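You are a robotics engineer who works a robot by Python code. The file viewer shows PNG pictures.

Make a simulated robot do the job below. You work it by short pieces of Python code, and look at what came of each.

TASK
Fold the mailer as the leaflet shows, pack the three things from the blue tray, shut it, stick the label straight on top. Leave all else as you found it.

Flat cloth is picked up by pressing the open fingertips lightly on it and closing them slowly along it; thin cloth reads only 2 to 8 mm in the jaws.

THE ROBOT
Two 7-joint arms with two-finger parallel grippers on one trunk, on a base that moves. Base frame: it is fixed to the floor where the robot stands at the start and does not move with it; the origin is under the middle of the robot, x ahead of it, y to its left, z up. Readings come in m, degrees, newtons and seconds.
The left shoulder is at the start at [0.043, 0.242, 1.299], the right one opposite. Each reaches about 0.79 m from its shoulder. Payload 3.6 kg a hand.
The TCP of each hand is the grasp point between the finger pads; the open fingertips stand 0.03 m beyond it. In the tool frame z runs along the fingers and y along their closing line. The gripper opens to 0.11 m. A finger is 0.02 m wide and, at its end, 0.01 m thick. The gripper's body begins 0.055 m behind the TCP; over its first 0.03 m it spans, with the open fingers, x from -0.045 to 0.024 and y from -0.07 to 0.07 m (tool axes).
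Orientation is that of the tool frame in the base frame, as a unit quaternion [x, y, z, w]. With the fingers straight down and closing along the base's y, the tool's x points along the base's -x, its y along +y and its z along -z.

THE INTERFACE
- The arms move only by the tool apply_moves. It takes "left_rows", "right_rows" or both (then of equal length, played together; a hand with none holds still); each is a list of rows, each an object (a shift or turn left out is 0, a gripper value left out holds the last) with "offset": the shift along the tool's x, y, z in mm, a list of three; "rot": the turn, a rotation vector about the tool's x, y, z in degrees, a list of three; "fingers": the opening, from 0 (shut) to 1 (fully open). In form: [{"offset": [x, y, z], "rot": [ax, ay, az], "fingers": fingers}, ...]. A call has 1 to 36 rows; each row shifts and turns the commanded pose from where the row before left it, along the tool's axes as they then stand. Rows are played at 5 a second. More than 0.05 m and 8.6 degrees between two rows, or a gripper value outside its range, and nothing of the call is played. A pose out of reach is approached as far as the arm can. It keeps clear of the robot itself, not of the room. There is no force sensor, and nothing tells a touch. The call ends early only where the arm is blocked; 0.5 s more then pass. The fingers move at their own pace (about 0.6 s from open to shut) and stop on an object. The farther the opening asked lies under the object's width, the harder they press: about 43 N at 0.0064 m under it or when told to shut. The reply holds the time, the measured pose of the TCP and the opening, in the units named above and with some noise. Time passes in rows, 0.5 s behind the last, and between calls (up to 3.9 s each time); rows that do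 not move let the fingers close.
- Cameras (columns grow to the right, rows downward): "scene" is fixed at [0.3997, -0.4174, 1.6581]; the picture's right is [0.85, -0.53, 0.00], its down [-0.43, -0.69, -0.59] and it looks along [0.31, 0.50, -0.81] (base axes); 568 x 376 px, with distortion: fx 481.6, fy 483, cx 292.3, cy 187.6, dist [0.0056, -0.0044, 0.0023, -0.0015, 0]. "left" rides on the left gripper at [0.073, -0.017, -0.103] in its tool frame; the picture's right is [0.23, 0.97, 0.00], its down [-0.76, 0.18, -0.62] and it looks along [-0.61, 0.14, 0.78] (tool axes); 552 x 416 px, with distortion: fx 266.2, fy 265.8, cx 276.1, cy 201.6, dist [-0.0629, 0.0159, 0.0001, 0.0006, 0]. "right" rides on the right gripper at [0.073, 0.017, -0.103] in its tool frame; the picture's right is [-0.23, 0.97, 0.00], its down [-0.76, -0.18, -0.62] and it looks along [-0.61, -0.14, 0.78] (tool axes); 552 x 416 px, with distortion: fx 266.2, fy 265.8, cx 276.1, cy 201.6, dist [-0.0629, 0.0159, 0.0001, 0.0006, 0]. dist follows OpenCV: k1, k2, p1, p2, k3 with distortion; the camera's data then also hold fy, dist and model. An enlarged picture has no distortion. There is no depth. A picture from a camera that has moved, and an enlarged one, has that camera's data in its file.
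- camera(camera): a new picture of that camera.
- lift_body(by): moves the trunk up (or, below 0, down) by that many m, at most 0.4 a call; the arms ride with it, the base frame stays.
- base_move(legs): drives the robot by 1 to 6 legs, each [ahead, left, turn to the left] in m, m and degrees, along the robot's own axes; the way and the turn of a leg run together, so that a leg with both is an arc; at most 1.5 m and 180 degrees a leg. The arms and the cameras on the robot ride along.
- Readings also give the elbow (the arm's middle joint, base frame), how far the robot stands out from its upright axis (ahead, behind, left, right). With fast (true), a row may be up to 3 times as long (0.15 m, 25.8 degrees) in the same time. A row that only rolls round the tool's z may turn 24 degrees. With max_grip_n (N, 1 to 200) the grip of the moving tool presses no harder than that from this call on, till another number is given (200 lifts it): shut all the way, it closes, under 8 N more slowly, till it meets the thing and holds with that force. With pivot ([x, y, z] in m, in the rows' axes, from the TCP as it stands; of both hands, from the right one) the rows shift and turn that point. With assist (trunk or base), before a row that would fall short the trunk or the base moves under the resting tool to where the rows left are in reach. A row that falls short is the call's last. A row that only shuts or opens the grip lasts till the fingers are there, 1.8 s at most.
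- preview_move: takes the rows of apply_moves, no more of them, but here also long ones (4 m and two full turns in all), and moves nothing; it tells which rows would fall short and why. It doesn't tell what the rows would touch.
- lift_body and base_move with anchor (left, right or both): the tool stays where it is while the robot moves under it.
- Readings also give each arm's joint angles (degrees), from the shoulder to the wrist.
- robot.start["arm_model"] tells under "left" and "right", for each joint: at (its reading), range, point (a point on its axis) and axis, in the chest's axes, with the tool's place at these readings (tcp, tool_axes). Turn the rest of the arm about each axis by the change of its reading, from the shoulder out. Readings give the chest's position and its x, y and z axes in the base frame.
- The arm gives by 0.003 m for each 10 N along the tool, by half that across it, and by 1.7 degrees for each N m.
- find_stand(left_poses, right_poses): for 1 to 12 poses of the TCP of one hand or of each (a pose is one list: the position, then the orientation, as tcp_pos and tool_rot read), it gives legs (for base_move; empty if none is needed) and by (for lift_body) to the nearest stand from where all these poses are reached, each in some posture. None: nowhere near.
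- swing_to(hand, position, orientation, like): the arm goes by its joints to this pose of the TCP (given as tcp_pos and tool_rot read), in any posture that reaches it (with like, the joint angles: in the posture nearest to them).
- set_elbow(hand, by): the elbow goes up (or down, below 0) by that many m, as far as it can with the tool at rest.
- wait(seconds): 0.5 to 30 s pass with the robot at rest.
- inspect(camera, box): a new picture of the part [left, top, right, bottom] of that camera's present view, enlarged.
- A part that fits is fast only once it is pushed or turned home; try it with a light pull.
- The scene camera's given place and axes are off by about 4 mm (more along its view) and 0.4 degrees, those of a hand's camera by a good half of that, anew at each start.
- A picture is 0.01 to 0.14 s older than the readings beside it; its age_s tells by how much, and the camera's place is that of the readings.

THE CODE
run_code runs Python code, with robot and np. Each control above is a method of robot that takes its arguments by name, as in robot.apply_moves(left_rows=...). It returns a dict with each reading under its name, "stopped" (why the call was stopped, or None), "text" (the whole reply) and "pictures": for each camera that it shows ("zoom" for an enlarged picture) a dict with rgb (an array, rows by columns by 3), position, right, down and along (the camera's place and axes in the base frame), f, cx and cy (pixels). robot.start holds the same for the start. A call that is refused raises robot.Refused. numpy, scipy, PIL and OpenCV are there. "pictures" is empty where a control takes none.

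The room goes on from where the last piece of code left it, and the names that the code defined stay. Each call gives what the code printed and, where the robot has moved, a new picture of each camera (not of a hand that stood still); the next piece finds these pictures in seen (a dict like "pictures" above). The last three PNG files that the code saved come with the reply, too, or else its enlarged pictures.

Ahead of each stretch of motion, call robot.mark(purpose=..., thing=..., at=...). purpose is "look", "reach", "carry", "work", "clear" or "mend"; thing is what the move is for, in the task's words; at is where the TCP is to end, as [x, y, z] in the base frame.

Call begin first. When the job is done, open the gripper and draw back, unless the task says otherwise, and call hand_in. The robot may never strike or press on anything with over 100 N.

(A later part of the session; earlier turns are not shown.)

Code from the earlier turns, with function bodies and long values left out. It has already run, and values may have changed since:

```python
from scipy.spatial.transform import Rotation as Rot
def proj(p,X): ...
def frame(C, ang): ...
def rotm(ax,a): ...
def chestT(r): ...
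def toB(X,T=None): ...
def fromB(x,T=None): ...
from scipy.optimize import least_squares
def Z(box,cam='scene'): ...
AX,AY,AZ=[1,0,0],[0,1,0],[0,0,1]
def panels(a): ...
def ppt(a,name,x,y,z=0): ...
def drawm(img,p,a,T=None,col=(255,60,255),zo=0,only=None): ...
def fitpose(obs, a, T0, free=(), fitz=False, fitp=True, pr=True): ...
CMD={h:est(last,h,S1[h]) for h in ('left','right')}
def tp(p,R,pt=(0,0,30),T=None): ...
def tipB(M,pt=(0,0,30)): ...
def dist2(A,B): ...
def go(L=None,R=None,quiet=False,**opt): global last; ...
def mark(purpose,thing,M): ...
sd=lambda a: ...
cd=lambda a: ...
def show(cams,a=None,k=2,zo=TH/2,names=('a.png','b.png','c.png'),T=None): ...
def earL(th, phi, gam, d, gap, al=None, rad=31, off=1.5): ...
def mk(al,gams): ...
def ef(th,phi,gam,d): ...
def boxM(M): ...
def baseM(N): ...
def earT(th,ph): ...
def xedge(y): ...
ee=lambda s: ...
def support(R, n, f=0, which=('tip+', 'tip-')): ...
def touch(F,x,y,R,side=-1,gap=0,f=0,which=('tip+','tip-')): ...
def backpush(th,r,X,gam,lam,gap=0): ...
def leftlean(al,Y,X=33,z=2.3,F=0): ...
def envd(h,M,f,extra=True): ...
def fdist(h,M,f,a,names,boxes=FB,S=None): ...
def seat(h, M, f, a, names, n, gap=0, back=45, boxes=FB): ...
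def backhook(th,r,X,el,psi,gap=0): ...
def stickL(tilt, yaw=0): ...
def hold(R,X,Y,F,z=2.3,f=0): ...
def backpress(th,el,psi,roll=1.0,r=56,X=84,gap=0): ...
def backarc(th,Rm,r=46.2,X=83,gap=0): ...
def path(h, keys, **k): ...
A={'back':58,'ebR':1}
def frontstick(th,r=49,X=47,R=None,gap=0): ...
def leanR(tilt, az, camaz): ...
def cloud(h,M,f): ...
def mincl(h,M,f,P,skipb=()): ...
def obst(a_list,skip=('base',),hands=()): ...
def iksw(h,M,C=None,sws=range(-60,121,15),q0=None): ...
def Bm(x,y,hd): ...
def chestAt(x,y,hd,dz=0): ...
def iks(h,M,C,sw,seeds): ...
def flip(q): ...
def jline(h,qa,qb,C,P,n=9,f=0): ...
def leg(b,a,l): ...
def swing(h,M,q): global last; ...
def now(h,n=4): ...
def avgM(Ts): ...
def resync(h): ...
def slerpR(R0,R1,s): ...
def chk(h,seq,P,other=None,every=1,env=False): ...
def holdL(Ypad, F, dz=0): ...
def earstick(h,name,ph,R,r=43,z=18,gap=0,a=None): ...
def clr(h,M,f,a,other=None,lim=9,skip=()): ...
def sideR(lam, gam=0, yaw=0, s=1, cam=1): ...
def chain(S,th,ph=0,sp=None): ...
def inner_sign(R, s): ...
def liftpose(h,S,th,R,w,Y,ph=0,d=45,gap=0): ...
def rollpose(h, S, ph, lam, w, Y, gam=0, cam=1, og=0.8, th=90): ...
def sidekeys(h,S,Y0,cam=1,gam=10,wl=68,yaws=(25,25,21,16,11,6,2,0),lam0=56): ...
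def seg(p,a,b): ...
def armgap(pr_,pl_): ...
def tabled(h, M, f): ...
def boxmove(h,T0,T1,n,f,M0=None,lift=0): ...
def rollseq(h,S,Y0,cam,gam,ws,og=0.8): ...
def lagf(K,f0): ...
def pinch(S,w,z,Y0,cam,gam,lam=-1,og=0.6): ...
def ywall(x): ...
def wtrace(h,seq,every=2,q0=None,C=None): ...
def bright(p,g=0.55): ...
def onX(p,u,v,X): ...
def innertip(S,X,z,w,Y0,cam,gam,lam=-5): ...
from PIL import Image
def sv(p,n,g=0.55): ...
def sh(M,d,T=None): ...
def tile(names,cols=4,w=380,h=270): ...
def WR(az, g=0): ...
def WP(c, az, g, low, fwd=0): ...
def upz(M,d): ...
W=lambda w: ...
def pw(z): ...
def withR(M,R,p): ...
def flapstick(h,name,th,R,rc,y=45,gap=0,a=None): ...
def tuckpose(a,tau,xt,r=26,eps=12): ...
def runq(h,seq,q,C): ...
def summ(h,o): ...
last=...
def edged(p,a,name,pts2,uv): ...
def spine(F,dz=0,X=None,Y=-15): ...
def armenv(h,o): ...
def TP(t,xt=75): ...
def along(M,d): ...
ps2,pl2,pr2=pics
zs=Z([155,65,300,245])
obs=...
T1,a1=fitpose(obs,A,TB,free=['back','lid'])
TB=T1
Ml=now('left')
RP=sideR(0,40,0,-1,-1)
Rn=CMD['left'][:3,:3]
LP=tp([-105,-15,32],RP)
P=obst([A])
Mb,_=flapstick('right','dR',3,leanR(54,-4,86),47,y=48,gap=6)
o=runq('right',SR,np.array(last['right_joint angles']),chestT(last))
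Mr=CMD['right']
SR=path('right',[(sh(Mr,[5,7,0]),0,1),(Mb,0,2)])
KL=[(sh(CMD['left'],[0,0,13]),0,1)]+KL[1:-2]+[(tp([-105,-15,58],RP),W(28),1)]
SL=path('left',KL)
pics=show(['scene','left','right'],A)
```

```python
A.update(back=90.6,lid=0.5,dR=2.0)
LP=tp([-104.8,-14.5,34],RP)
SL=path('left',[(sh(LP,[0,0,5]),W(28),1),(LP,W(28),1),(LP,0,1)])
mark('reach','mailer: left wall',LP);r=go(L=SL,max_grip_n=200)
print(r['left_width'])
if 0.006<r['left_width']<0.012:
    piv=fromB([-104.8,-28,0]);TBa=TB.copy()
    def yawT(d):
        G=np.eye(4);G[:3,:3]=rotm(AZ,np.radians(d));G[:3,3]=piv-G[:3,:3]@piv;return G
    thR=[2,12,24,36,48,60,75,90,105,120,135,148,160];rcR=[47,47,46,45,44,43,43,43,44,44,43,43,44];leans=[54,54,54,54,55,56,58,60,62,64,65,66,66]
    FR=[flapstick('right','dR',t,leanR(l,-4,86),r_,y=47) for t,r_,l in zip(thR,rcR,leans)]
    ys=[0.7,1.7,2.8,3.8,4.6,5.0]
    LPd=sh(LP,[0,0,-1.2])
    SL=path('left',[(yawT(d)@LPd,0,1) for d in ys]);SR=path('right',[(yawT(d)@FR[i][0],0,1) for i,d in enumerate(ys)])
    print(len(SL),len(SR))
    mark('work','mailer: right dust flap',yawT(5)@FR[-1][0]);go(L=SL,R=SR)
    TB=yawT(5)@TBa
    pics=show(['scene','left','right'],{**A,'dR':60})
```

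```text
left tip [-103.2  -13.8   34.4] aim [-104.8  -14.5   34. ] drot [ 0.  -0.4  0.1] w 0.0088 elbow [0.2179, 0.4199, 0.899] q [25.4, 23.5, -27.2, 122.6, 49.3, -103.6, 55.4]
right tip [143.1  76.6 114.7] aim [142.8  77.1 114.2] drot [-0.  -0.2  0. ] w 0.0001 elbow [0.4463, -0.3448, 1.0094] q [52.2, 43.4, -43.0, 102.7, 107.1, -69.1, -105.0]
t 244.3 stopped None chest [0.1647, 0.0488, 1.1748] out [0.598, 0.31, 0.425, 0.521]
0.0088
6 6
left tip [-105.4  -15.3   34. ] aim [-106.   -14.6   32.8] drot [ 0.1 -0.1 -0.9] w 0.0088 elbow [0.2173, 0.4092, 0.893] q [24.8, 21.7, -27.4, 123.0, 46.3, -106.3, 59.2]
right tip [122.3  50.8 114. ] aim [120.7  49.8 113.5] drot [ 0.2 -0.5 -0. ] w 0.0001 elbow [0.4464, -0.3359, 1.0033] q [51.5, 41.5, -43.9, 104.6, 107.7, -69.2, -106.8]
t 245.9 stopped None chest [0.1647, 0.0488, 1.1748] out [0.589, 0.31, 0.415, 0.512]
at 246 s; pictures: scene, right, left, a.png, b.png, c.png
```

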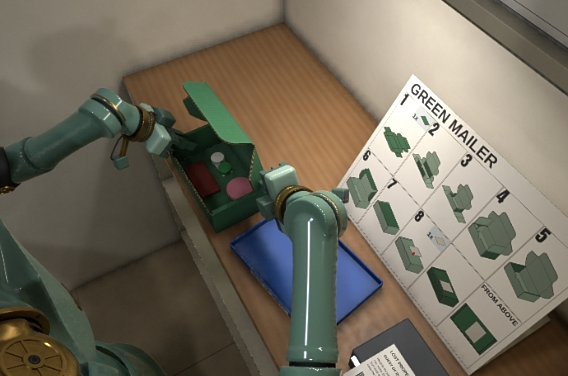

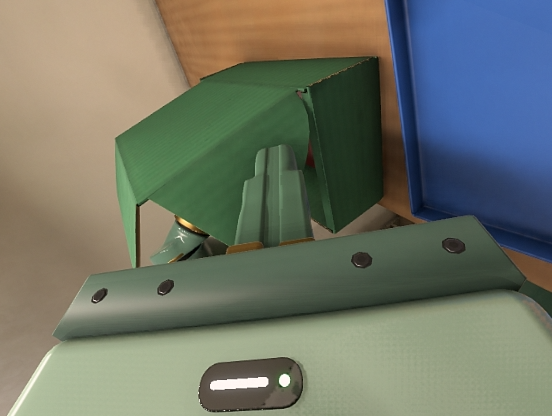

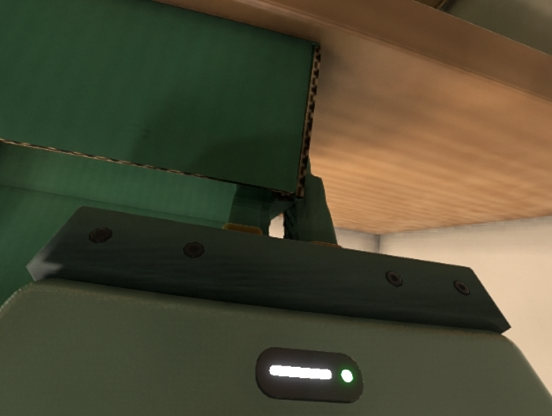

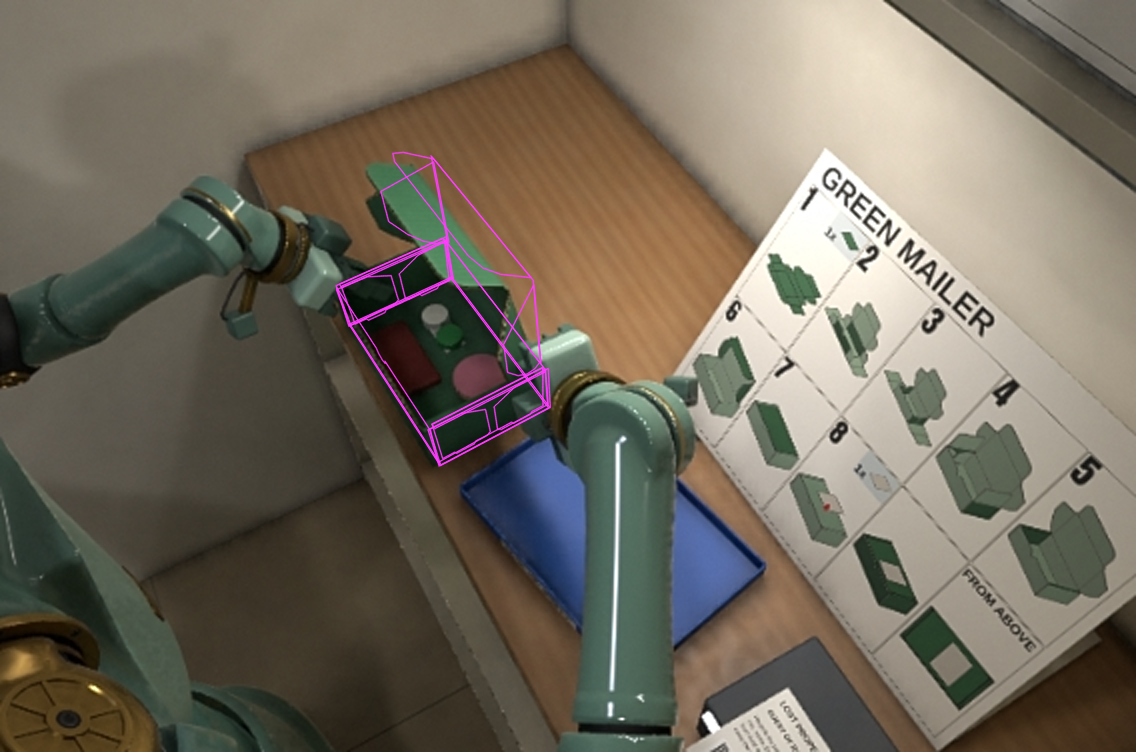

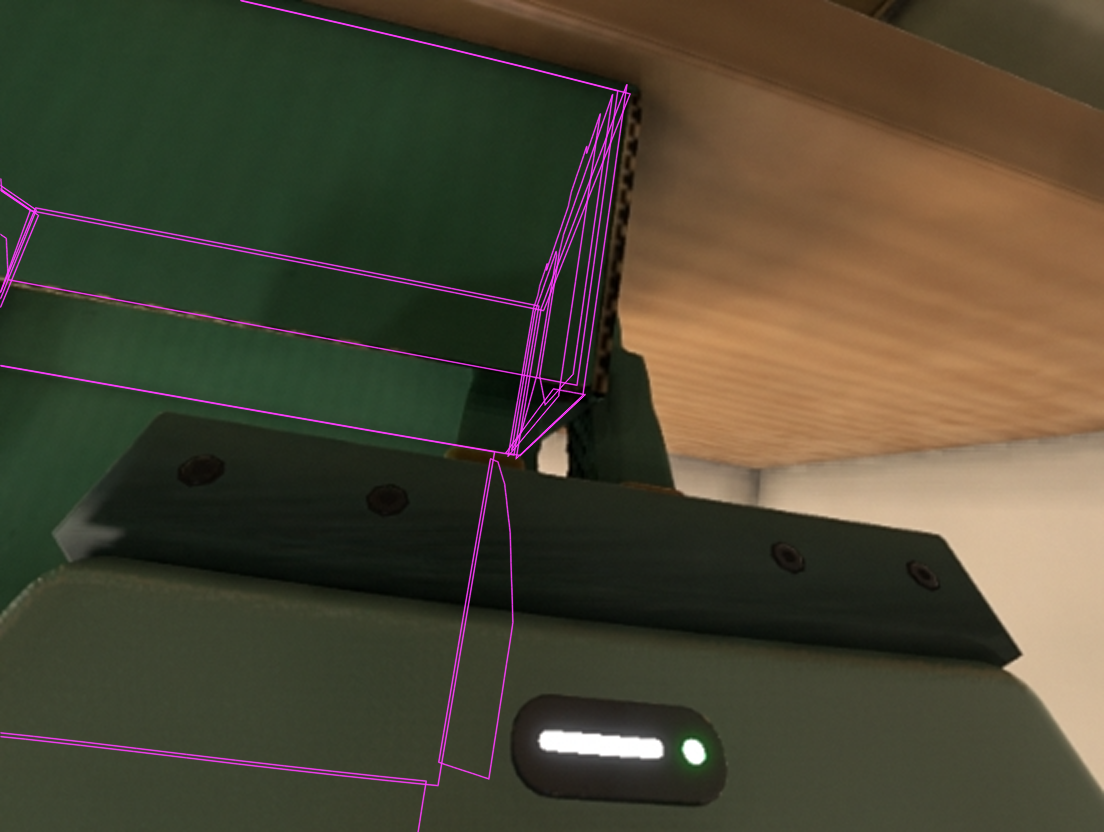

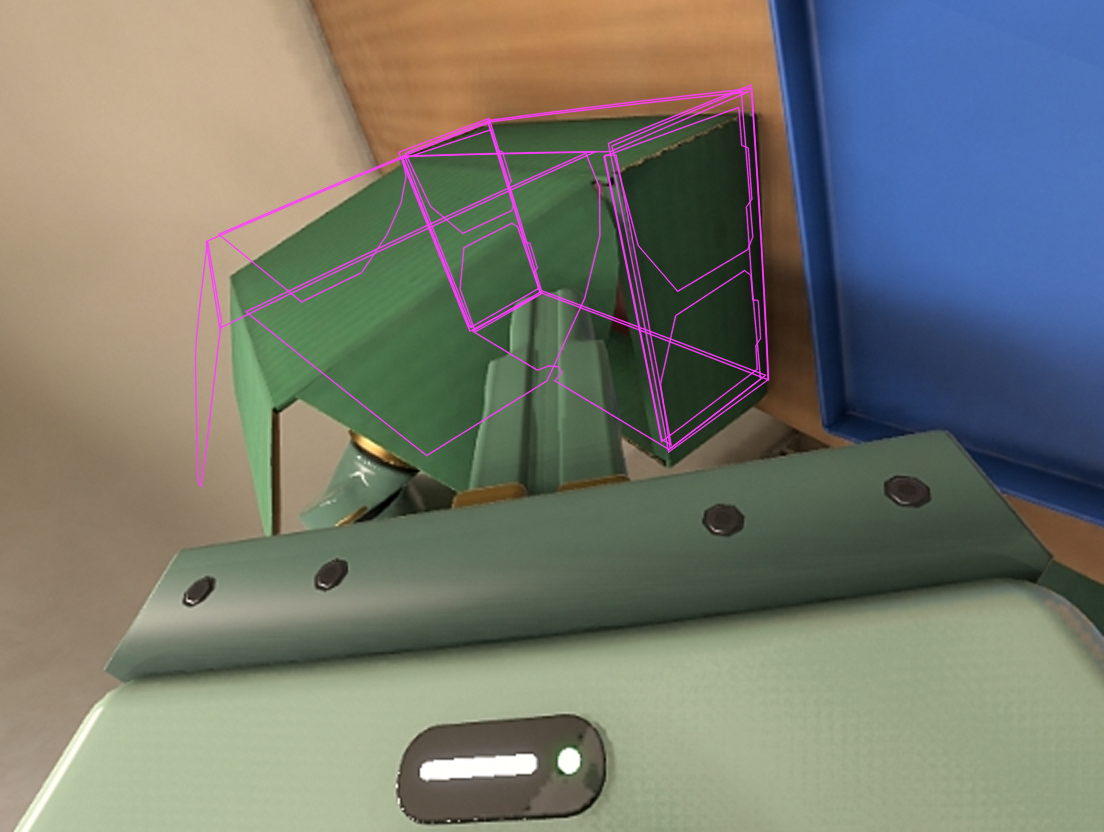

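```python
ps2,pl2,pr2=pics
obs=[(pr2,757,116,'oR',0,64.5,-1.0),(pr2,766,389,'oR',0,-64.5,-1.0),(pr2,610,182,'back',105,66,0),(pr2,274,411,'lid',97,124.5,0),(pr2,231,277,'lid',-97,124.5,0),(pr2,490,121,'back',-105,0,0),(pr2,669,466,'front',105,-65.5,0),(pl2,632,88,'front',-105,0,0),(pl2,592,392,'front',-105,-65.5,0),(ps2,366,201,'dL',-57,97,0)]
T1,a1=fitpose(obs,A,TB,free=['back','lid','dL'])
TBn=TB.copy();TB=T1
Mr=now('right');print(tipB(Mr),[(t,round(fdist('right',Mr,0,{**a1,'dR':t},['dR']),1)) for t in (25,30,35,40,45,50,55)])
for t in (35,40,45,50): print(t,edged(pr2,{**a1,'dR':t},'dR',[(0,117),(57,97)],[(330,416),(400,455),(450,485)]))
Image.fromarray(drawm(bright(pr2,0.6).copy(),pr2,{**a1,'dR':42},zo=1.15)).save('a.png')
```

```text
d [-5.14  0.96 -1.91 -0.  ] C [0.5985 0.1912 0.8303] ang -0.86 {'back': np.float64(92.3), 'lid': np.float64(7.3), 'dL': np.float64(74.6)} res [ 0.9 -1.6  0.2  1.4  2.4 -0.3  2.2 -0.8 -0.3 -1.4  1.   0.6 -1.1 -2.1
  0.7 -0.8  1.  -1.3 -0.5  0.1]
[127.1484  39.3444 114.0743] [(25, np.float64(-5.7)), (30, np.float64(-5.3)), (35, np.float64(-3.8)), (40, np.float64(-1.4)), (45, np.float64(1.0)), (50, np.float64(3.8)), (55, np.float64(6.3))]
35 [7.3, 5.9, 6.1]
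40 [7.2, 4.7, 5.5]
45 [7.4, 4.7, 4.3]
50 [7.2, 4.1, 4.1]
at 246 s; pictures: a.png
```

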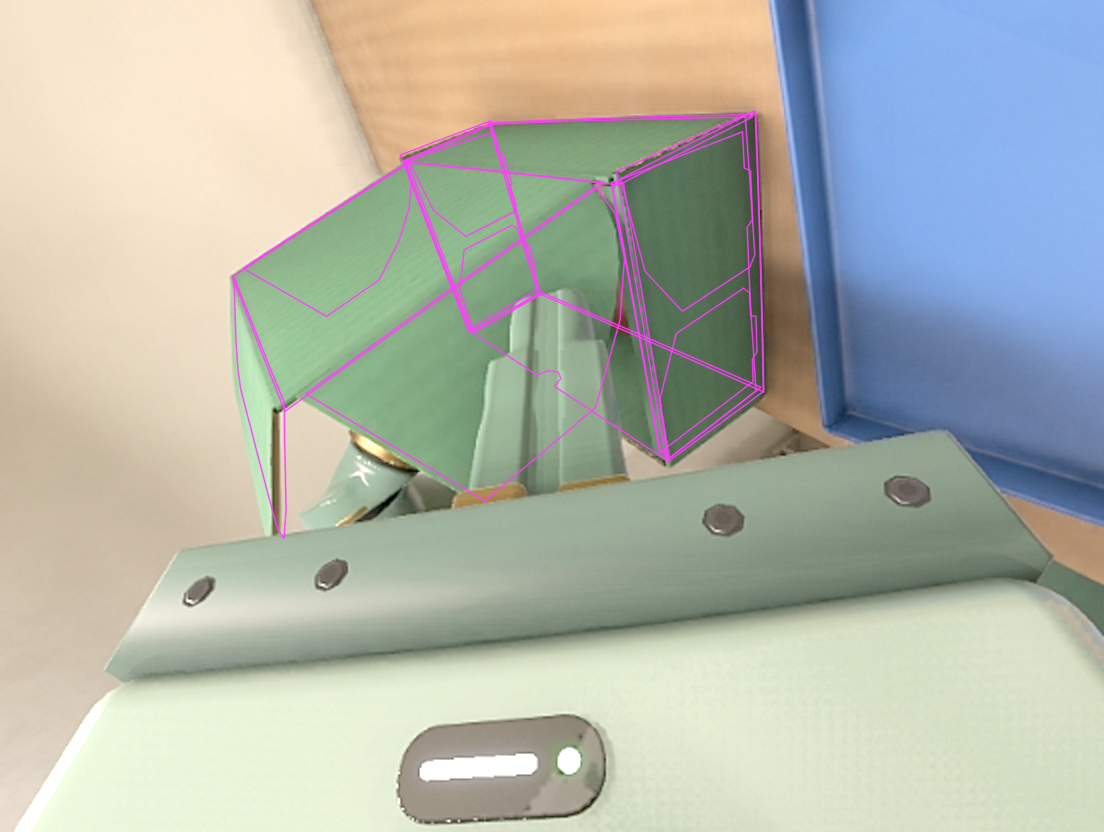

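```python
A.update(back=91.5,dL=76.0)
spec=[(56,43,57,6.5,0),(70,43,58,5.5,0.5),(84,43,60,4,1.5),(98,44,61,3,2.5),(112,44,63,2,3),(126,43,65,1,3.5),(139,43,66,0.5,3.5),(150,43,66,0,3.5)]
FR=[sh(flapstick('right','dR',t,leanR(l,-4,86),r_,y=47,a={**A,'lid':ld})[0],[0,dy,0]) for t,r_,l,ld,dy in spec]
print([tipB(M).round(1).tolist() for M in FR],tipB(CMD['right']))
SR=path('right',[(M,0,1) for M in FR]);print(len(SR))
o=runq('right',SR,np.array(last['right_joint angles']),chestT(last));print(summ('right',o),armenv('right',o))
mark('work','mailer: right dust flap',FR[-1]);go(R=SR)
pics=show(['scene','left','right'],{**A,'dR':150,'lid':0})
```

```text
[[128.0, 25.0, 109.4], [119.4, 19.7, 109.2], [107.6, 17.3, 109.9], [96.6, 16.8, 110.5], [87.8, 18.8, 111.4], [78.9, 23.8, 112.3], [70.4, 29.2, 112.9], [65.4, 33.4, 113.3]] [126.4946  39.2607 113.5134]
8
mg 34 wall 35 zmin 0.97 |q6|min 58 q0 [  48.   43.  -43.  109.  104.  -65. -105.] q1 [  46.   32.  -43.  103.  100.  -58. -111.] err 0.0000 [107, 105, 101, 99, 95, 91, 89, 88]
left tip [-103.3  -12.9   34. ] aim [-103.4  -12.8   32.8] drot [-0.  -0.1  0.5] w 0.0088 elbow [0.2186, 0.4092, 0.8956] q [24.9, 20.9, -27.4, 122.7, 45.4, -107.3, 60.5]
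right tip [ 66.7  34.5 115.6] aim [ 65.4  33.4 113.3] drot [ 0.  -0.5 -0. ] w 0.0001 elbow [0.4442, -0.2958, 0.9705] q [47.1, 32.8, -43.0, 102.6, 100.2, -58.8, -110.7]
t 247.9 stopped None chest [0.1644, 0.0486, 1.1749] out [0.589, 0.31, 0.411, 0.471]
at 248 s; pictures: scene, right, a.png, b.png, c.png
```

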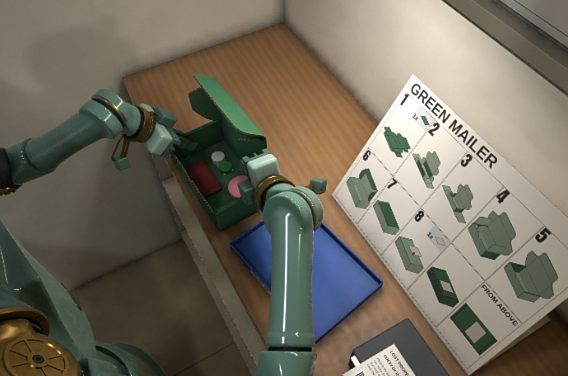

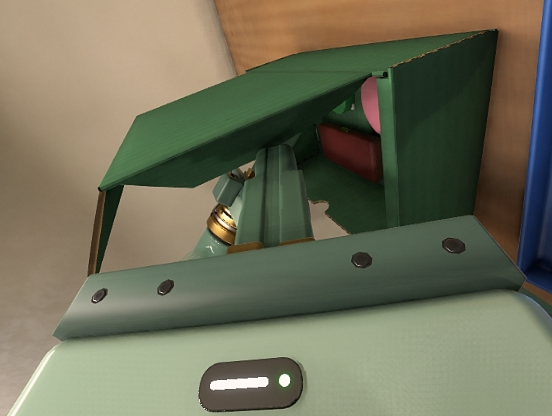

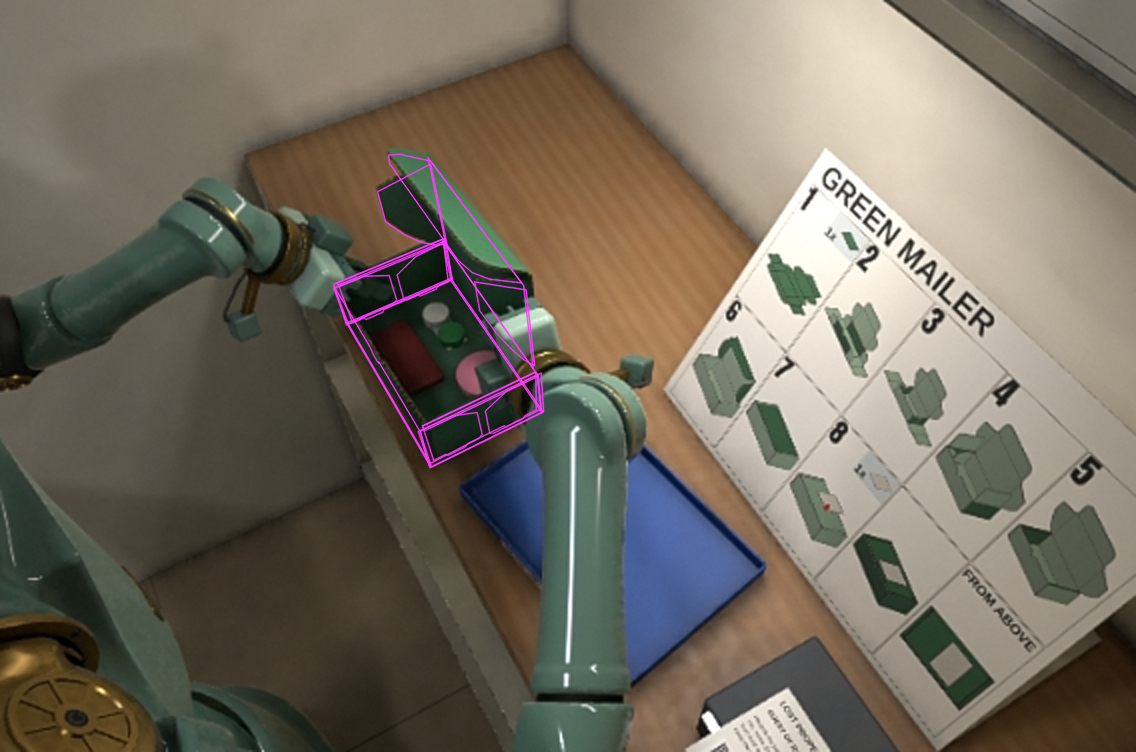

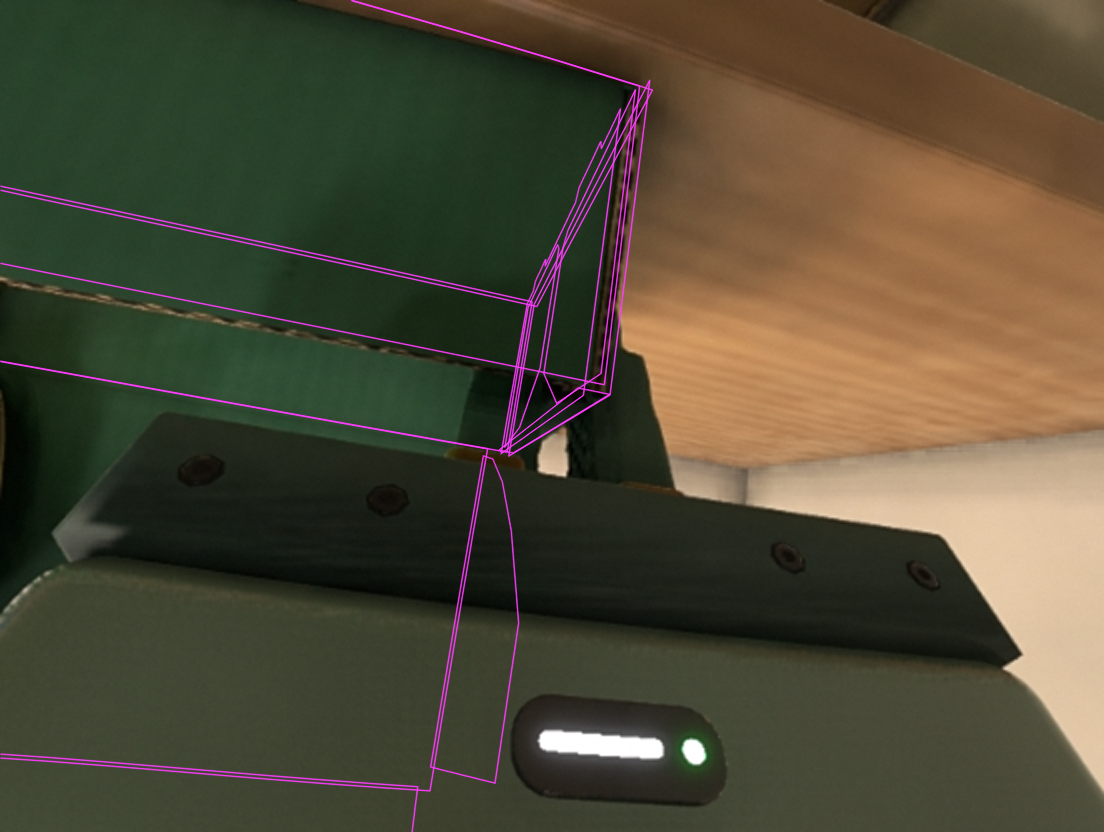

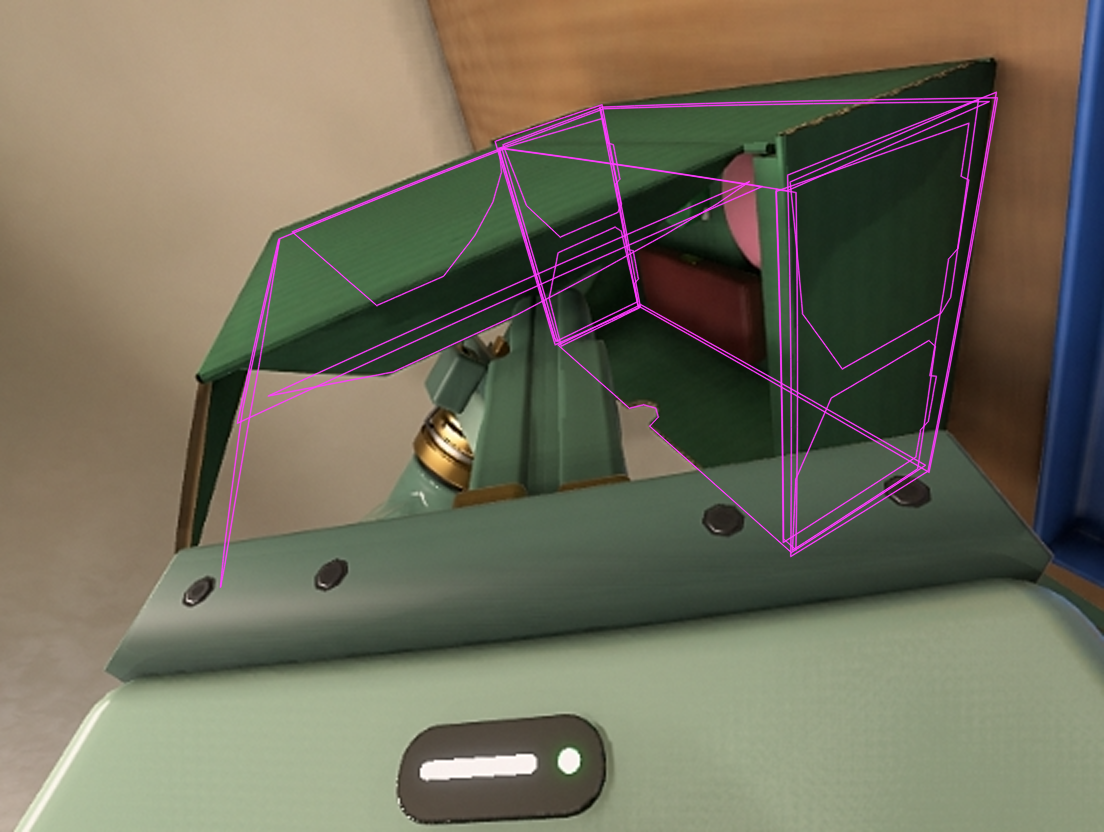

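```python
def fit6(obs,a,T0,free=(),w=(1e-3,1e-3,0.3,0.5,0.5,1e-3)):
    def un(x):
        D=np.eye(4);D[:3,:3]=Rot.from_rotvec(np.radians(x[3:6])).as_matrix();c=np.array([-0.105,0,0]);D[:3,3]=x[:3]/1000+c-D[:3,:3]@c
        return T0@D,{**a,**{n:float(x[6+i]) for i,n in enumerate(free)}}
    def res(x):
        T,aa=un(x);o=[]
        for p,u,v,n,px,py,pz in obs:
            X=fromB(ppt(aa,n,px,py,pz),T);d=(X-p['position'])@np.array(p['along']);o+=list((proj(p,X)[0]-[u,v])/p['f']*d*1000)
        return o+list(x[:6]*np.array(w))
    s=least_squares(res,np.array([0.]*6+[a.get(n,0) for n in free]));T,aa=un(s.x)
    print('d',s.x[:6].round(2),{n:round(aa[n],1) for n in free},'res',np.round(s.fun[:-6],1));return T,aa
ps2,pl2,pr2=pics
obs=[(pr2,994,61,'oR',0,64.5,-1.0),(pr2,772,149,'back',105,66,0),(pr2,200,379,'lid',97,124.5,0),(pr2,275,234,'lid',-97,124.5,0),(pr2,602,105,'back',-105,0,0),(pr2,389,375,'dR',57,97,0),(pr2,243,369,'lid',97,117,0),(pr2,651,427,'front',10,-65.5,0),(pl2,632,88,'front',-105,0,0),(pl2,592,392,'front',-105,-65.5,0),(ps2,431,464,'oR',0,-64.5,-1)]
T1,a1=fit6(obs,{**A,'dR':135,'lid':0},TB,free=['back','lid','dR'])
TBs=TB.copy();TB=T1;Mr=now('right');print(tipB(Mr),[(t,round(fdist('right',Mr,0,{**a1,'dR':t},['dR']),1)) for t in (120,125,130,135,140,145)])
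```

```text
d [-0.25 -0.11  1.01 -0.47 -0.32  1.43] {'back': 89.5, 'lid': 2.7, 'dR': 144.2} res [ 0.4  2.6 -0.1  0.1  1.   1.1 -0.5 -1.2 -0.7  0.9  0.3 -0.1  0.  -0.2
 -2.5 -0.9  0.5 -0.6  1.1 -0.2  4.5  1.7]
[ 68.278   30.0935 113.845 ] [(120, np.float64(-5.9)), (125, np.float64(-5.3)), (130, np.float64(-4.6)), (135, np.float64(-3.3)), (140, np.float64(-1.2)), (145, np.float64(0.3))]
at 248 s; pictures: none, as the robot has not moved
```

```python
A.update(back=89.5,lid=2.0)
Rn=CMD['right'][:3,:3]
F2=[flapstick('right','dR',t,Rn,r_,y=48,a={**A,'lid':ld}) for t,r_,ld in ((154,44,1.5),(163,45,0.5))]
print([(tipB(M).round(1),clr('right',M,0,a,lim=12,skip=('dR',))) for M,a in F2],tipB(CMD['right']))
off=CMD['right'][:3,3]-Mr[:3,3];print(off)
SR=path('right',[(M,0,1) for M,_ in F2])
mark('work','mailer: right dust flap',F2[-1][0]);go(R=SR)
pics=show(['scene','right'],{**A,'dR':162,'lid':0.5})
```

```text
[(array([ 62.2,  34.8, 114.6]), {}), (array([ 57.4,  40.3, 115.1]), {})] [ 67.0152  28.2771 111.5745]
[-0.0018  0.0012 -0.0024]
left tip [-103.2  -12.9   32.9] aim [-103.3  -13.    31.7] drot [-0.  -0.1  0.7] w 0.0088 elbow [0.2186, 0.4092, 0.8956] q [24.9, 20.8, -27.4, 122.7, 45.3, -107.4, 60.7]
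right tip [ 59.6  42.  115.7] aim [ 57.4  40.3 115.1] drot [-0.1 -0.6 -0. ] w 0.0001 elbow [0.4465, -0.2854, 0.9716] q [49.1, 30.6, -43.4, 99.0, 101.0, -59.7, -111.5]
t 248.6 stopped None chest [0.1645, 0.0486, 1.1749] out [0.603, 0.31, 0.41, 0.461]
at 249 s; pictures: scene, right, a.png, b.png
```

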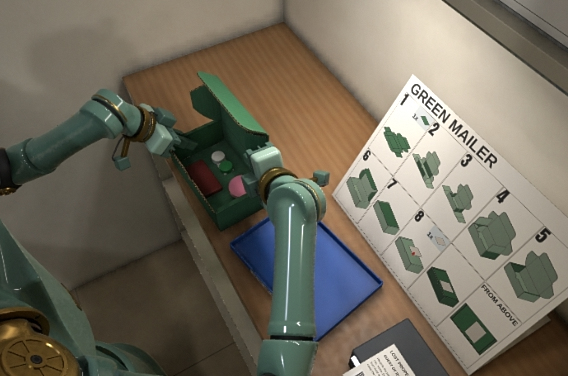

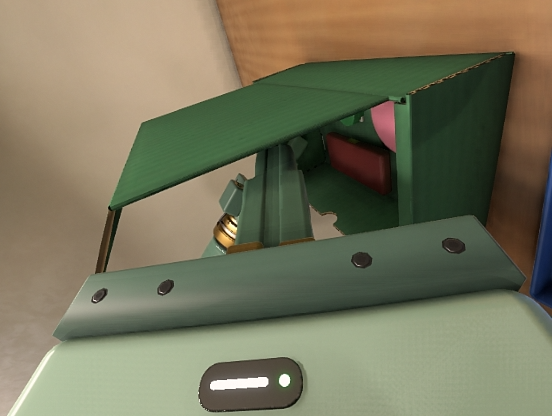

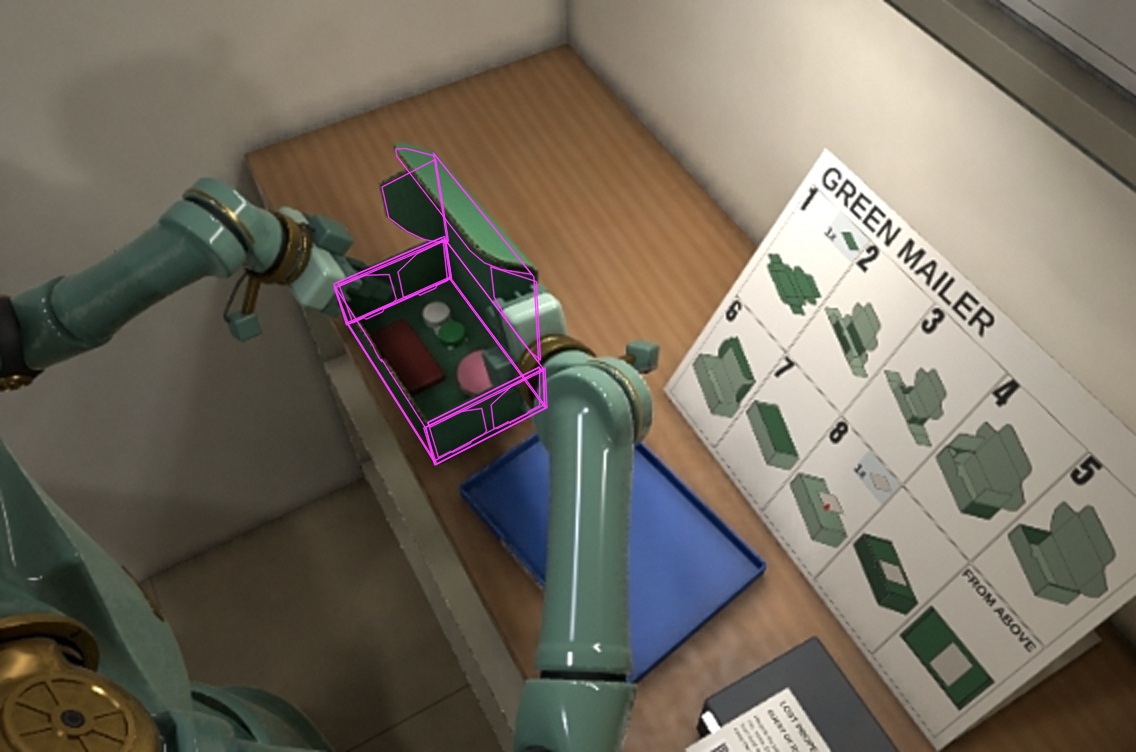

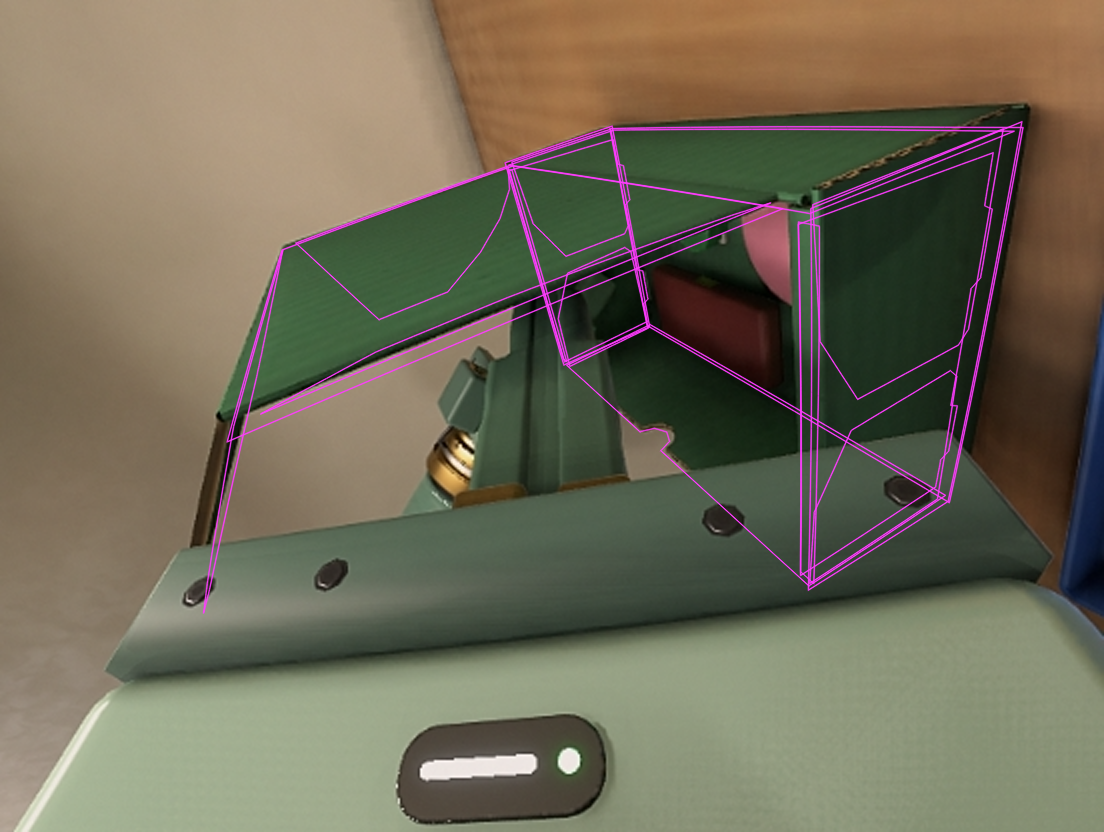

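```python
ang=np.degrees(np.arctan2(TB[1,1],TB[0,1]));TB=frame([TB[0,3],TB[1,3],0.8303],ang-0.2);print(TB[:3,3],ang)
A.update(back=90.3,lid=1.0,dR=81.0,dL=77.0,tuck=52.0)
LEAN=30
def RV(beta): return TB[:3,:3]@rotm(AX,np.radians(beta))@TB[:3,:3].T@leanR(LEAN,0,0)
def lidat(phi,tau,back=91.3,a=None): return {**(A if a is None else a),'back':back,'lid':180-phi-back,'tuck':tau}
def Vpose(a,beta,w,X=8):
    # front finger's inner tip corner on the tuck, rear finger's on the lid (outer faces)
    P=panels(a);K=(P['tuck'][0]@np.array([0,0,0,1.]))[1:3];t=P['tuck'][0][1:3,1];nt=-P['tuck'][0][1:3,2];u=-P['lid'][0][1:3,1];nl=-P['lid'][0][1:3,2]
    e=np.array([-cd(beta),-sd(beta)])*w
    d2,d1=np.linalg.solve(np.c_[t,-u],e-1.15*(nt-nl))
    p=K+d1*u+1.15*nl
    return tp([X,p[0],p[1]],RV(beta),(10,-w/2,30)),d1,d2
def Fpose(a,beta,w,d2,X=8,gap=0):
    P=panels(a);F=P['tuck'][0];p=(F@np.array([X,d2,-1.15,1.]))[:3]
    return seat('right',tp(p,RV(beta),(10,w/2,30)),W(w),a,['tuck'],F[:3,2],gap=gap,back=20,boxes=('tip+',))
WV=49
print(TB[:3,:3].T@RV(-22))
for phi,tau,beta in ((86,102,-22),(76,103,-22),(64,104,-22),(50,104,-8),(36,105,6),(28,106,14),(22,106,20)):
    a=lidat(phi,tau);M,d1,d2=Vpose(a,beta,WV);print(phi,tipB(M).round(1),round(d1,1),round(d2,1),'tip',ppt(a,'tuck',0,59,-1.15).round(1),clr('right',M,W(WV),a,other=('left',CMD['left'],W(8.8)),lim=6),'L',mincl('left',CMD['left'],W(8.8),obst([a],skip=('base','oL','sL','iL','efL','ebL','front'))))
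Mpre=Fpose(A,-22,WV,38,gap=14);print(tipB(Mpre),clr('right',Mpre,W(WV),A,lim=25))
rel=[flapstick('right','dR',t,Rn,r_,y=48)[0] for t,r_ in ((145,42),(120,43),(92,45))]
Rv=Mpre[:3,:3]
KR=[(M,0,1) for M in rel]+[(tp([124,6,120],Rn),0,1),(tp([140,-4,150],slerpR(Rn,Rv,0.08)),0,1),(tp([136,-4,215],slerpR(Rn,Rv,0.33)),W(WV),3),(tp([95,20,256],slerpR(Rn,Rv,0.62)),W(WV),4),(tp([25,50,250],slerpR(Rn,Rv,0.92)),W(WV),4),(Mpre,W(WV),1)]
SR=path('right',KR);print(len(SR));chk('right',SR[2:],obst([A]),other=('left',CMD['left'],W(8.8)),env=True)
arc=[(Vpose(lidat(p,104),max(-22,42-p),WV)[0],W(WV)) for p in range(86,20,-6)]
wtrace('right',SR+arc,3)
```

```text
[0.601  0.1915 0.8303] 0.569353485871849
[[ 0.866  -0.     -0.5   ]
 [-0.1873 -0.9272 -0.3244]
 [-0.4636  0.3746 -0.803 ]]
86 [ -0.7  36.2 175.9] 29.4 43.6 tip [  0.   -3.2 176.2] {'tip+|tuck': 0.7, 'tip-|lid': 0.0} L (39.2, 'dark')
76 [ -0.7  21.5 166.6] 36.5 39.2 tip [  0.  -20.7 162.2] {'tip+|tuck': 0.3, 'tip-|lid': 1.0} L (25.2, 'dark')
64 [ -0.7   7.  154.6] 43.1 32.3 tip [  0. -38. 142.] {'tip+|tuck': 1.0, 'tip-|lid': 0.6} L (5.5, 'dark')
50 [ -0.7 -12.5 138.6] 43.1 32.3 tip [  0.  -53.1 115.4] {'tip+|tuck': 1.0, 'tip-|lid': 0.6} L (-1.8, 'rail')
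36 [ -0.7 -27.1 118. ] 43.7 32.4 tip [  0.  -60.4  85.6] {'tip+|tuck': 1.0, 'tip-|lid': 0.3} L (-3.3, 'car-')
28 [ -0.7 -32.8 104.7] 44.3 32.6 tip [  0.  -60.8  68.1] {'tip+|tuck': 1.0, 'tip-|lid': 0.0} L (-5.6, 'fin-')
22 [ -0.7 -36.2  94.6] 44.3 32.6 tip [  0.  -60.2  55.2] {'tip+|tuck': 1.0, 'tip-|lid': 0.0} L (-6.0, 'fin-')
[ -0.6603  65.4314 223.8448] {'tip+|tuck': 14.0}
20
right 0:-3.7tip-/z94/e68 1:13.9tip-/z100/e74 2:25.4tip-/z115/e89 3:30.5tip-/z134/e108 4:32.2tip-/z136/e112 5:35.6tip-/z154/e130 6:34.5tip-/z172/e148 7:36.1tip-/z188/e165 8:37.9tip-/z204/e181 9:38.9tip-/z221/e199 10:41.6tip-/z234/e214 11:36.7tip+/z242/e223 12:28.0tip+/z246/e229 13:22.4tip+/z248/e220 14:24.0tip+/z242/e211 15:26.5tip+/z236/e200 16:22.0tip+/z225/e187 17:15.2tip+/z206/e170
0 [  46.   33.  -43.  102.  100.  -58. -112.] wall w/e/g [318.  82. 323.] elb [ 0.44 -0.3   0.97]  
3 [  40.   43.  -38.  111.  106.  -58. -114.] wall w/e/g [262.  28. 267.] elb [ 0.41 -0.35  0.98]  
6 [ 51.  49. -42. 119. 105. -63. -83.] wall w/e/g [258.   8. 257.] elb [ 0.43 -0.37  1.02]  
9 [ 68.  48. -49. 118. 111. -76. -49.] wall w/e/g [281.  22. 275.] elb [ 0.47 -0.36  1.07]  
12 [ 86.  39. -59. 105. 124. -89. -22.] wall w/e/g [332.  72. 324.] elb [ 0.52 -0.31  1.13]  
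15 [ 96.  26. -68.  83. 135. -96.  -5.] wall w/e/g [401. 145. 397.] elb [ 0.54 -0.23  1.17]  
18 [ 100.   10.  -75.   55.  147. -105.    4.] wall w/e/g [464. 233. 461.] elb [ 0.54 -0.15  1.19]  
21 [ 93.  12. -78.  64. 140. -95.   6.] wall w/e/g [478. 222. 476.] elb [ 0.54 -0.16  1.15]  
24 [ 91.  15. -79.  74. 134. -89.   8.] wall w/e/g [478. 205. 476.] elb [ 0.54 -0.18  1.13]  
27 [ 91.  20. -84.  96. 108. -76.  17.] wall w/e/g [477. 177. 475.] elb [ 0.54 -0.2   1.13]  
30 [ 90.  21. -90. 110.  80. -74.  32.] wall w/e/g [477. 173. 475.] elb [ 0.54 -0.21  1.12]
at 249 s; pictures: none, as the robot has not moved
```

```python
Mpre=Fpose(A,-24,WV,38,gap=14);Rv=Mpre[:3,:3]
KR=[(M,0,1) for M in rel]+[(tp([116,3,120],Rn),0,1),(tp([128,-6,150],slerpR(Rn,Rv,0.08)),0,1),(tp([126,-6,215],slerpR(Rn,Rv,0.33)),W(WV),3),(tp([90,20,256],slerpR(Rn,Rv,0.62)),W(WV),4),(tp([25,50,250],slerpR(Rn,Rv,0.92)),W(WV),4),(Mpre,W(WV),1)]
SR=path('right',KR);chk('right',SR[2:],obst([A]),other=('left',CMD['left'],W(8.8)))
mark('reach','mailer: lid and tuck flap',Mpre);go(R=SR);resync('right')
pics=show(['scene','left','right'],A)
```

```text
right 0:-3.7tip-/z94 1:6.2tip-/z100 2:15.0tip-/z115 3:19.0tip-/z134 4:23.8tip-/z136 5:26.3tip-/z154 6:24.9tip-/z172 7:27.7tip-/z189 8:31.0tip-/z205 9:33.9tip-/z221 10:38.7tip-/z235 11:34.0tip+/z243 12:27.3tip+/z247 13:22.8tip+/z247 14:24.8tip+/z241 15:27.4tip+/z235 16:22.7tip+/z223 17:15.2tip+/z204
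left tip [-102.9  -12.8   33.8] aim [-103.4  -13.1   32.8] drot [ 0.  -0.1  0.4] w 0.0088 elbow [0.2186, 0.4092, 0.8956] q [25.0, 20.9, -27.5, 122.7, 45.5, -107.2, 60.4]
right tip [  1.5  67.9 223.4] aim [ -0.7  65.1 222.7] drot [ 0.  -0.1  0.3] w 0.0491 elbow [0.5349, -0.1116, 1.1789] q [98.8, 2.6, -71.9, 40.6, 149.1, -112.0, 4.6]
t 253.3 stopped None chest [0.1647, 0.0487, 1.1748] out [0.692, 0.31, 0.411, 0.304]
at 253 s; pictures: scene, right, a.png, b.png, c.png
```

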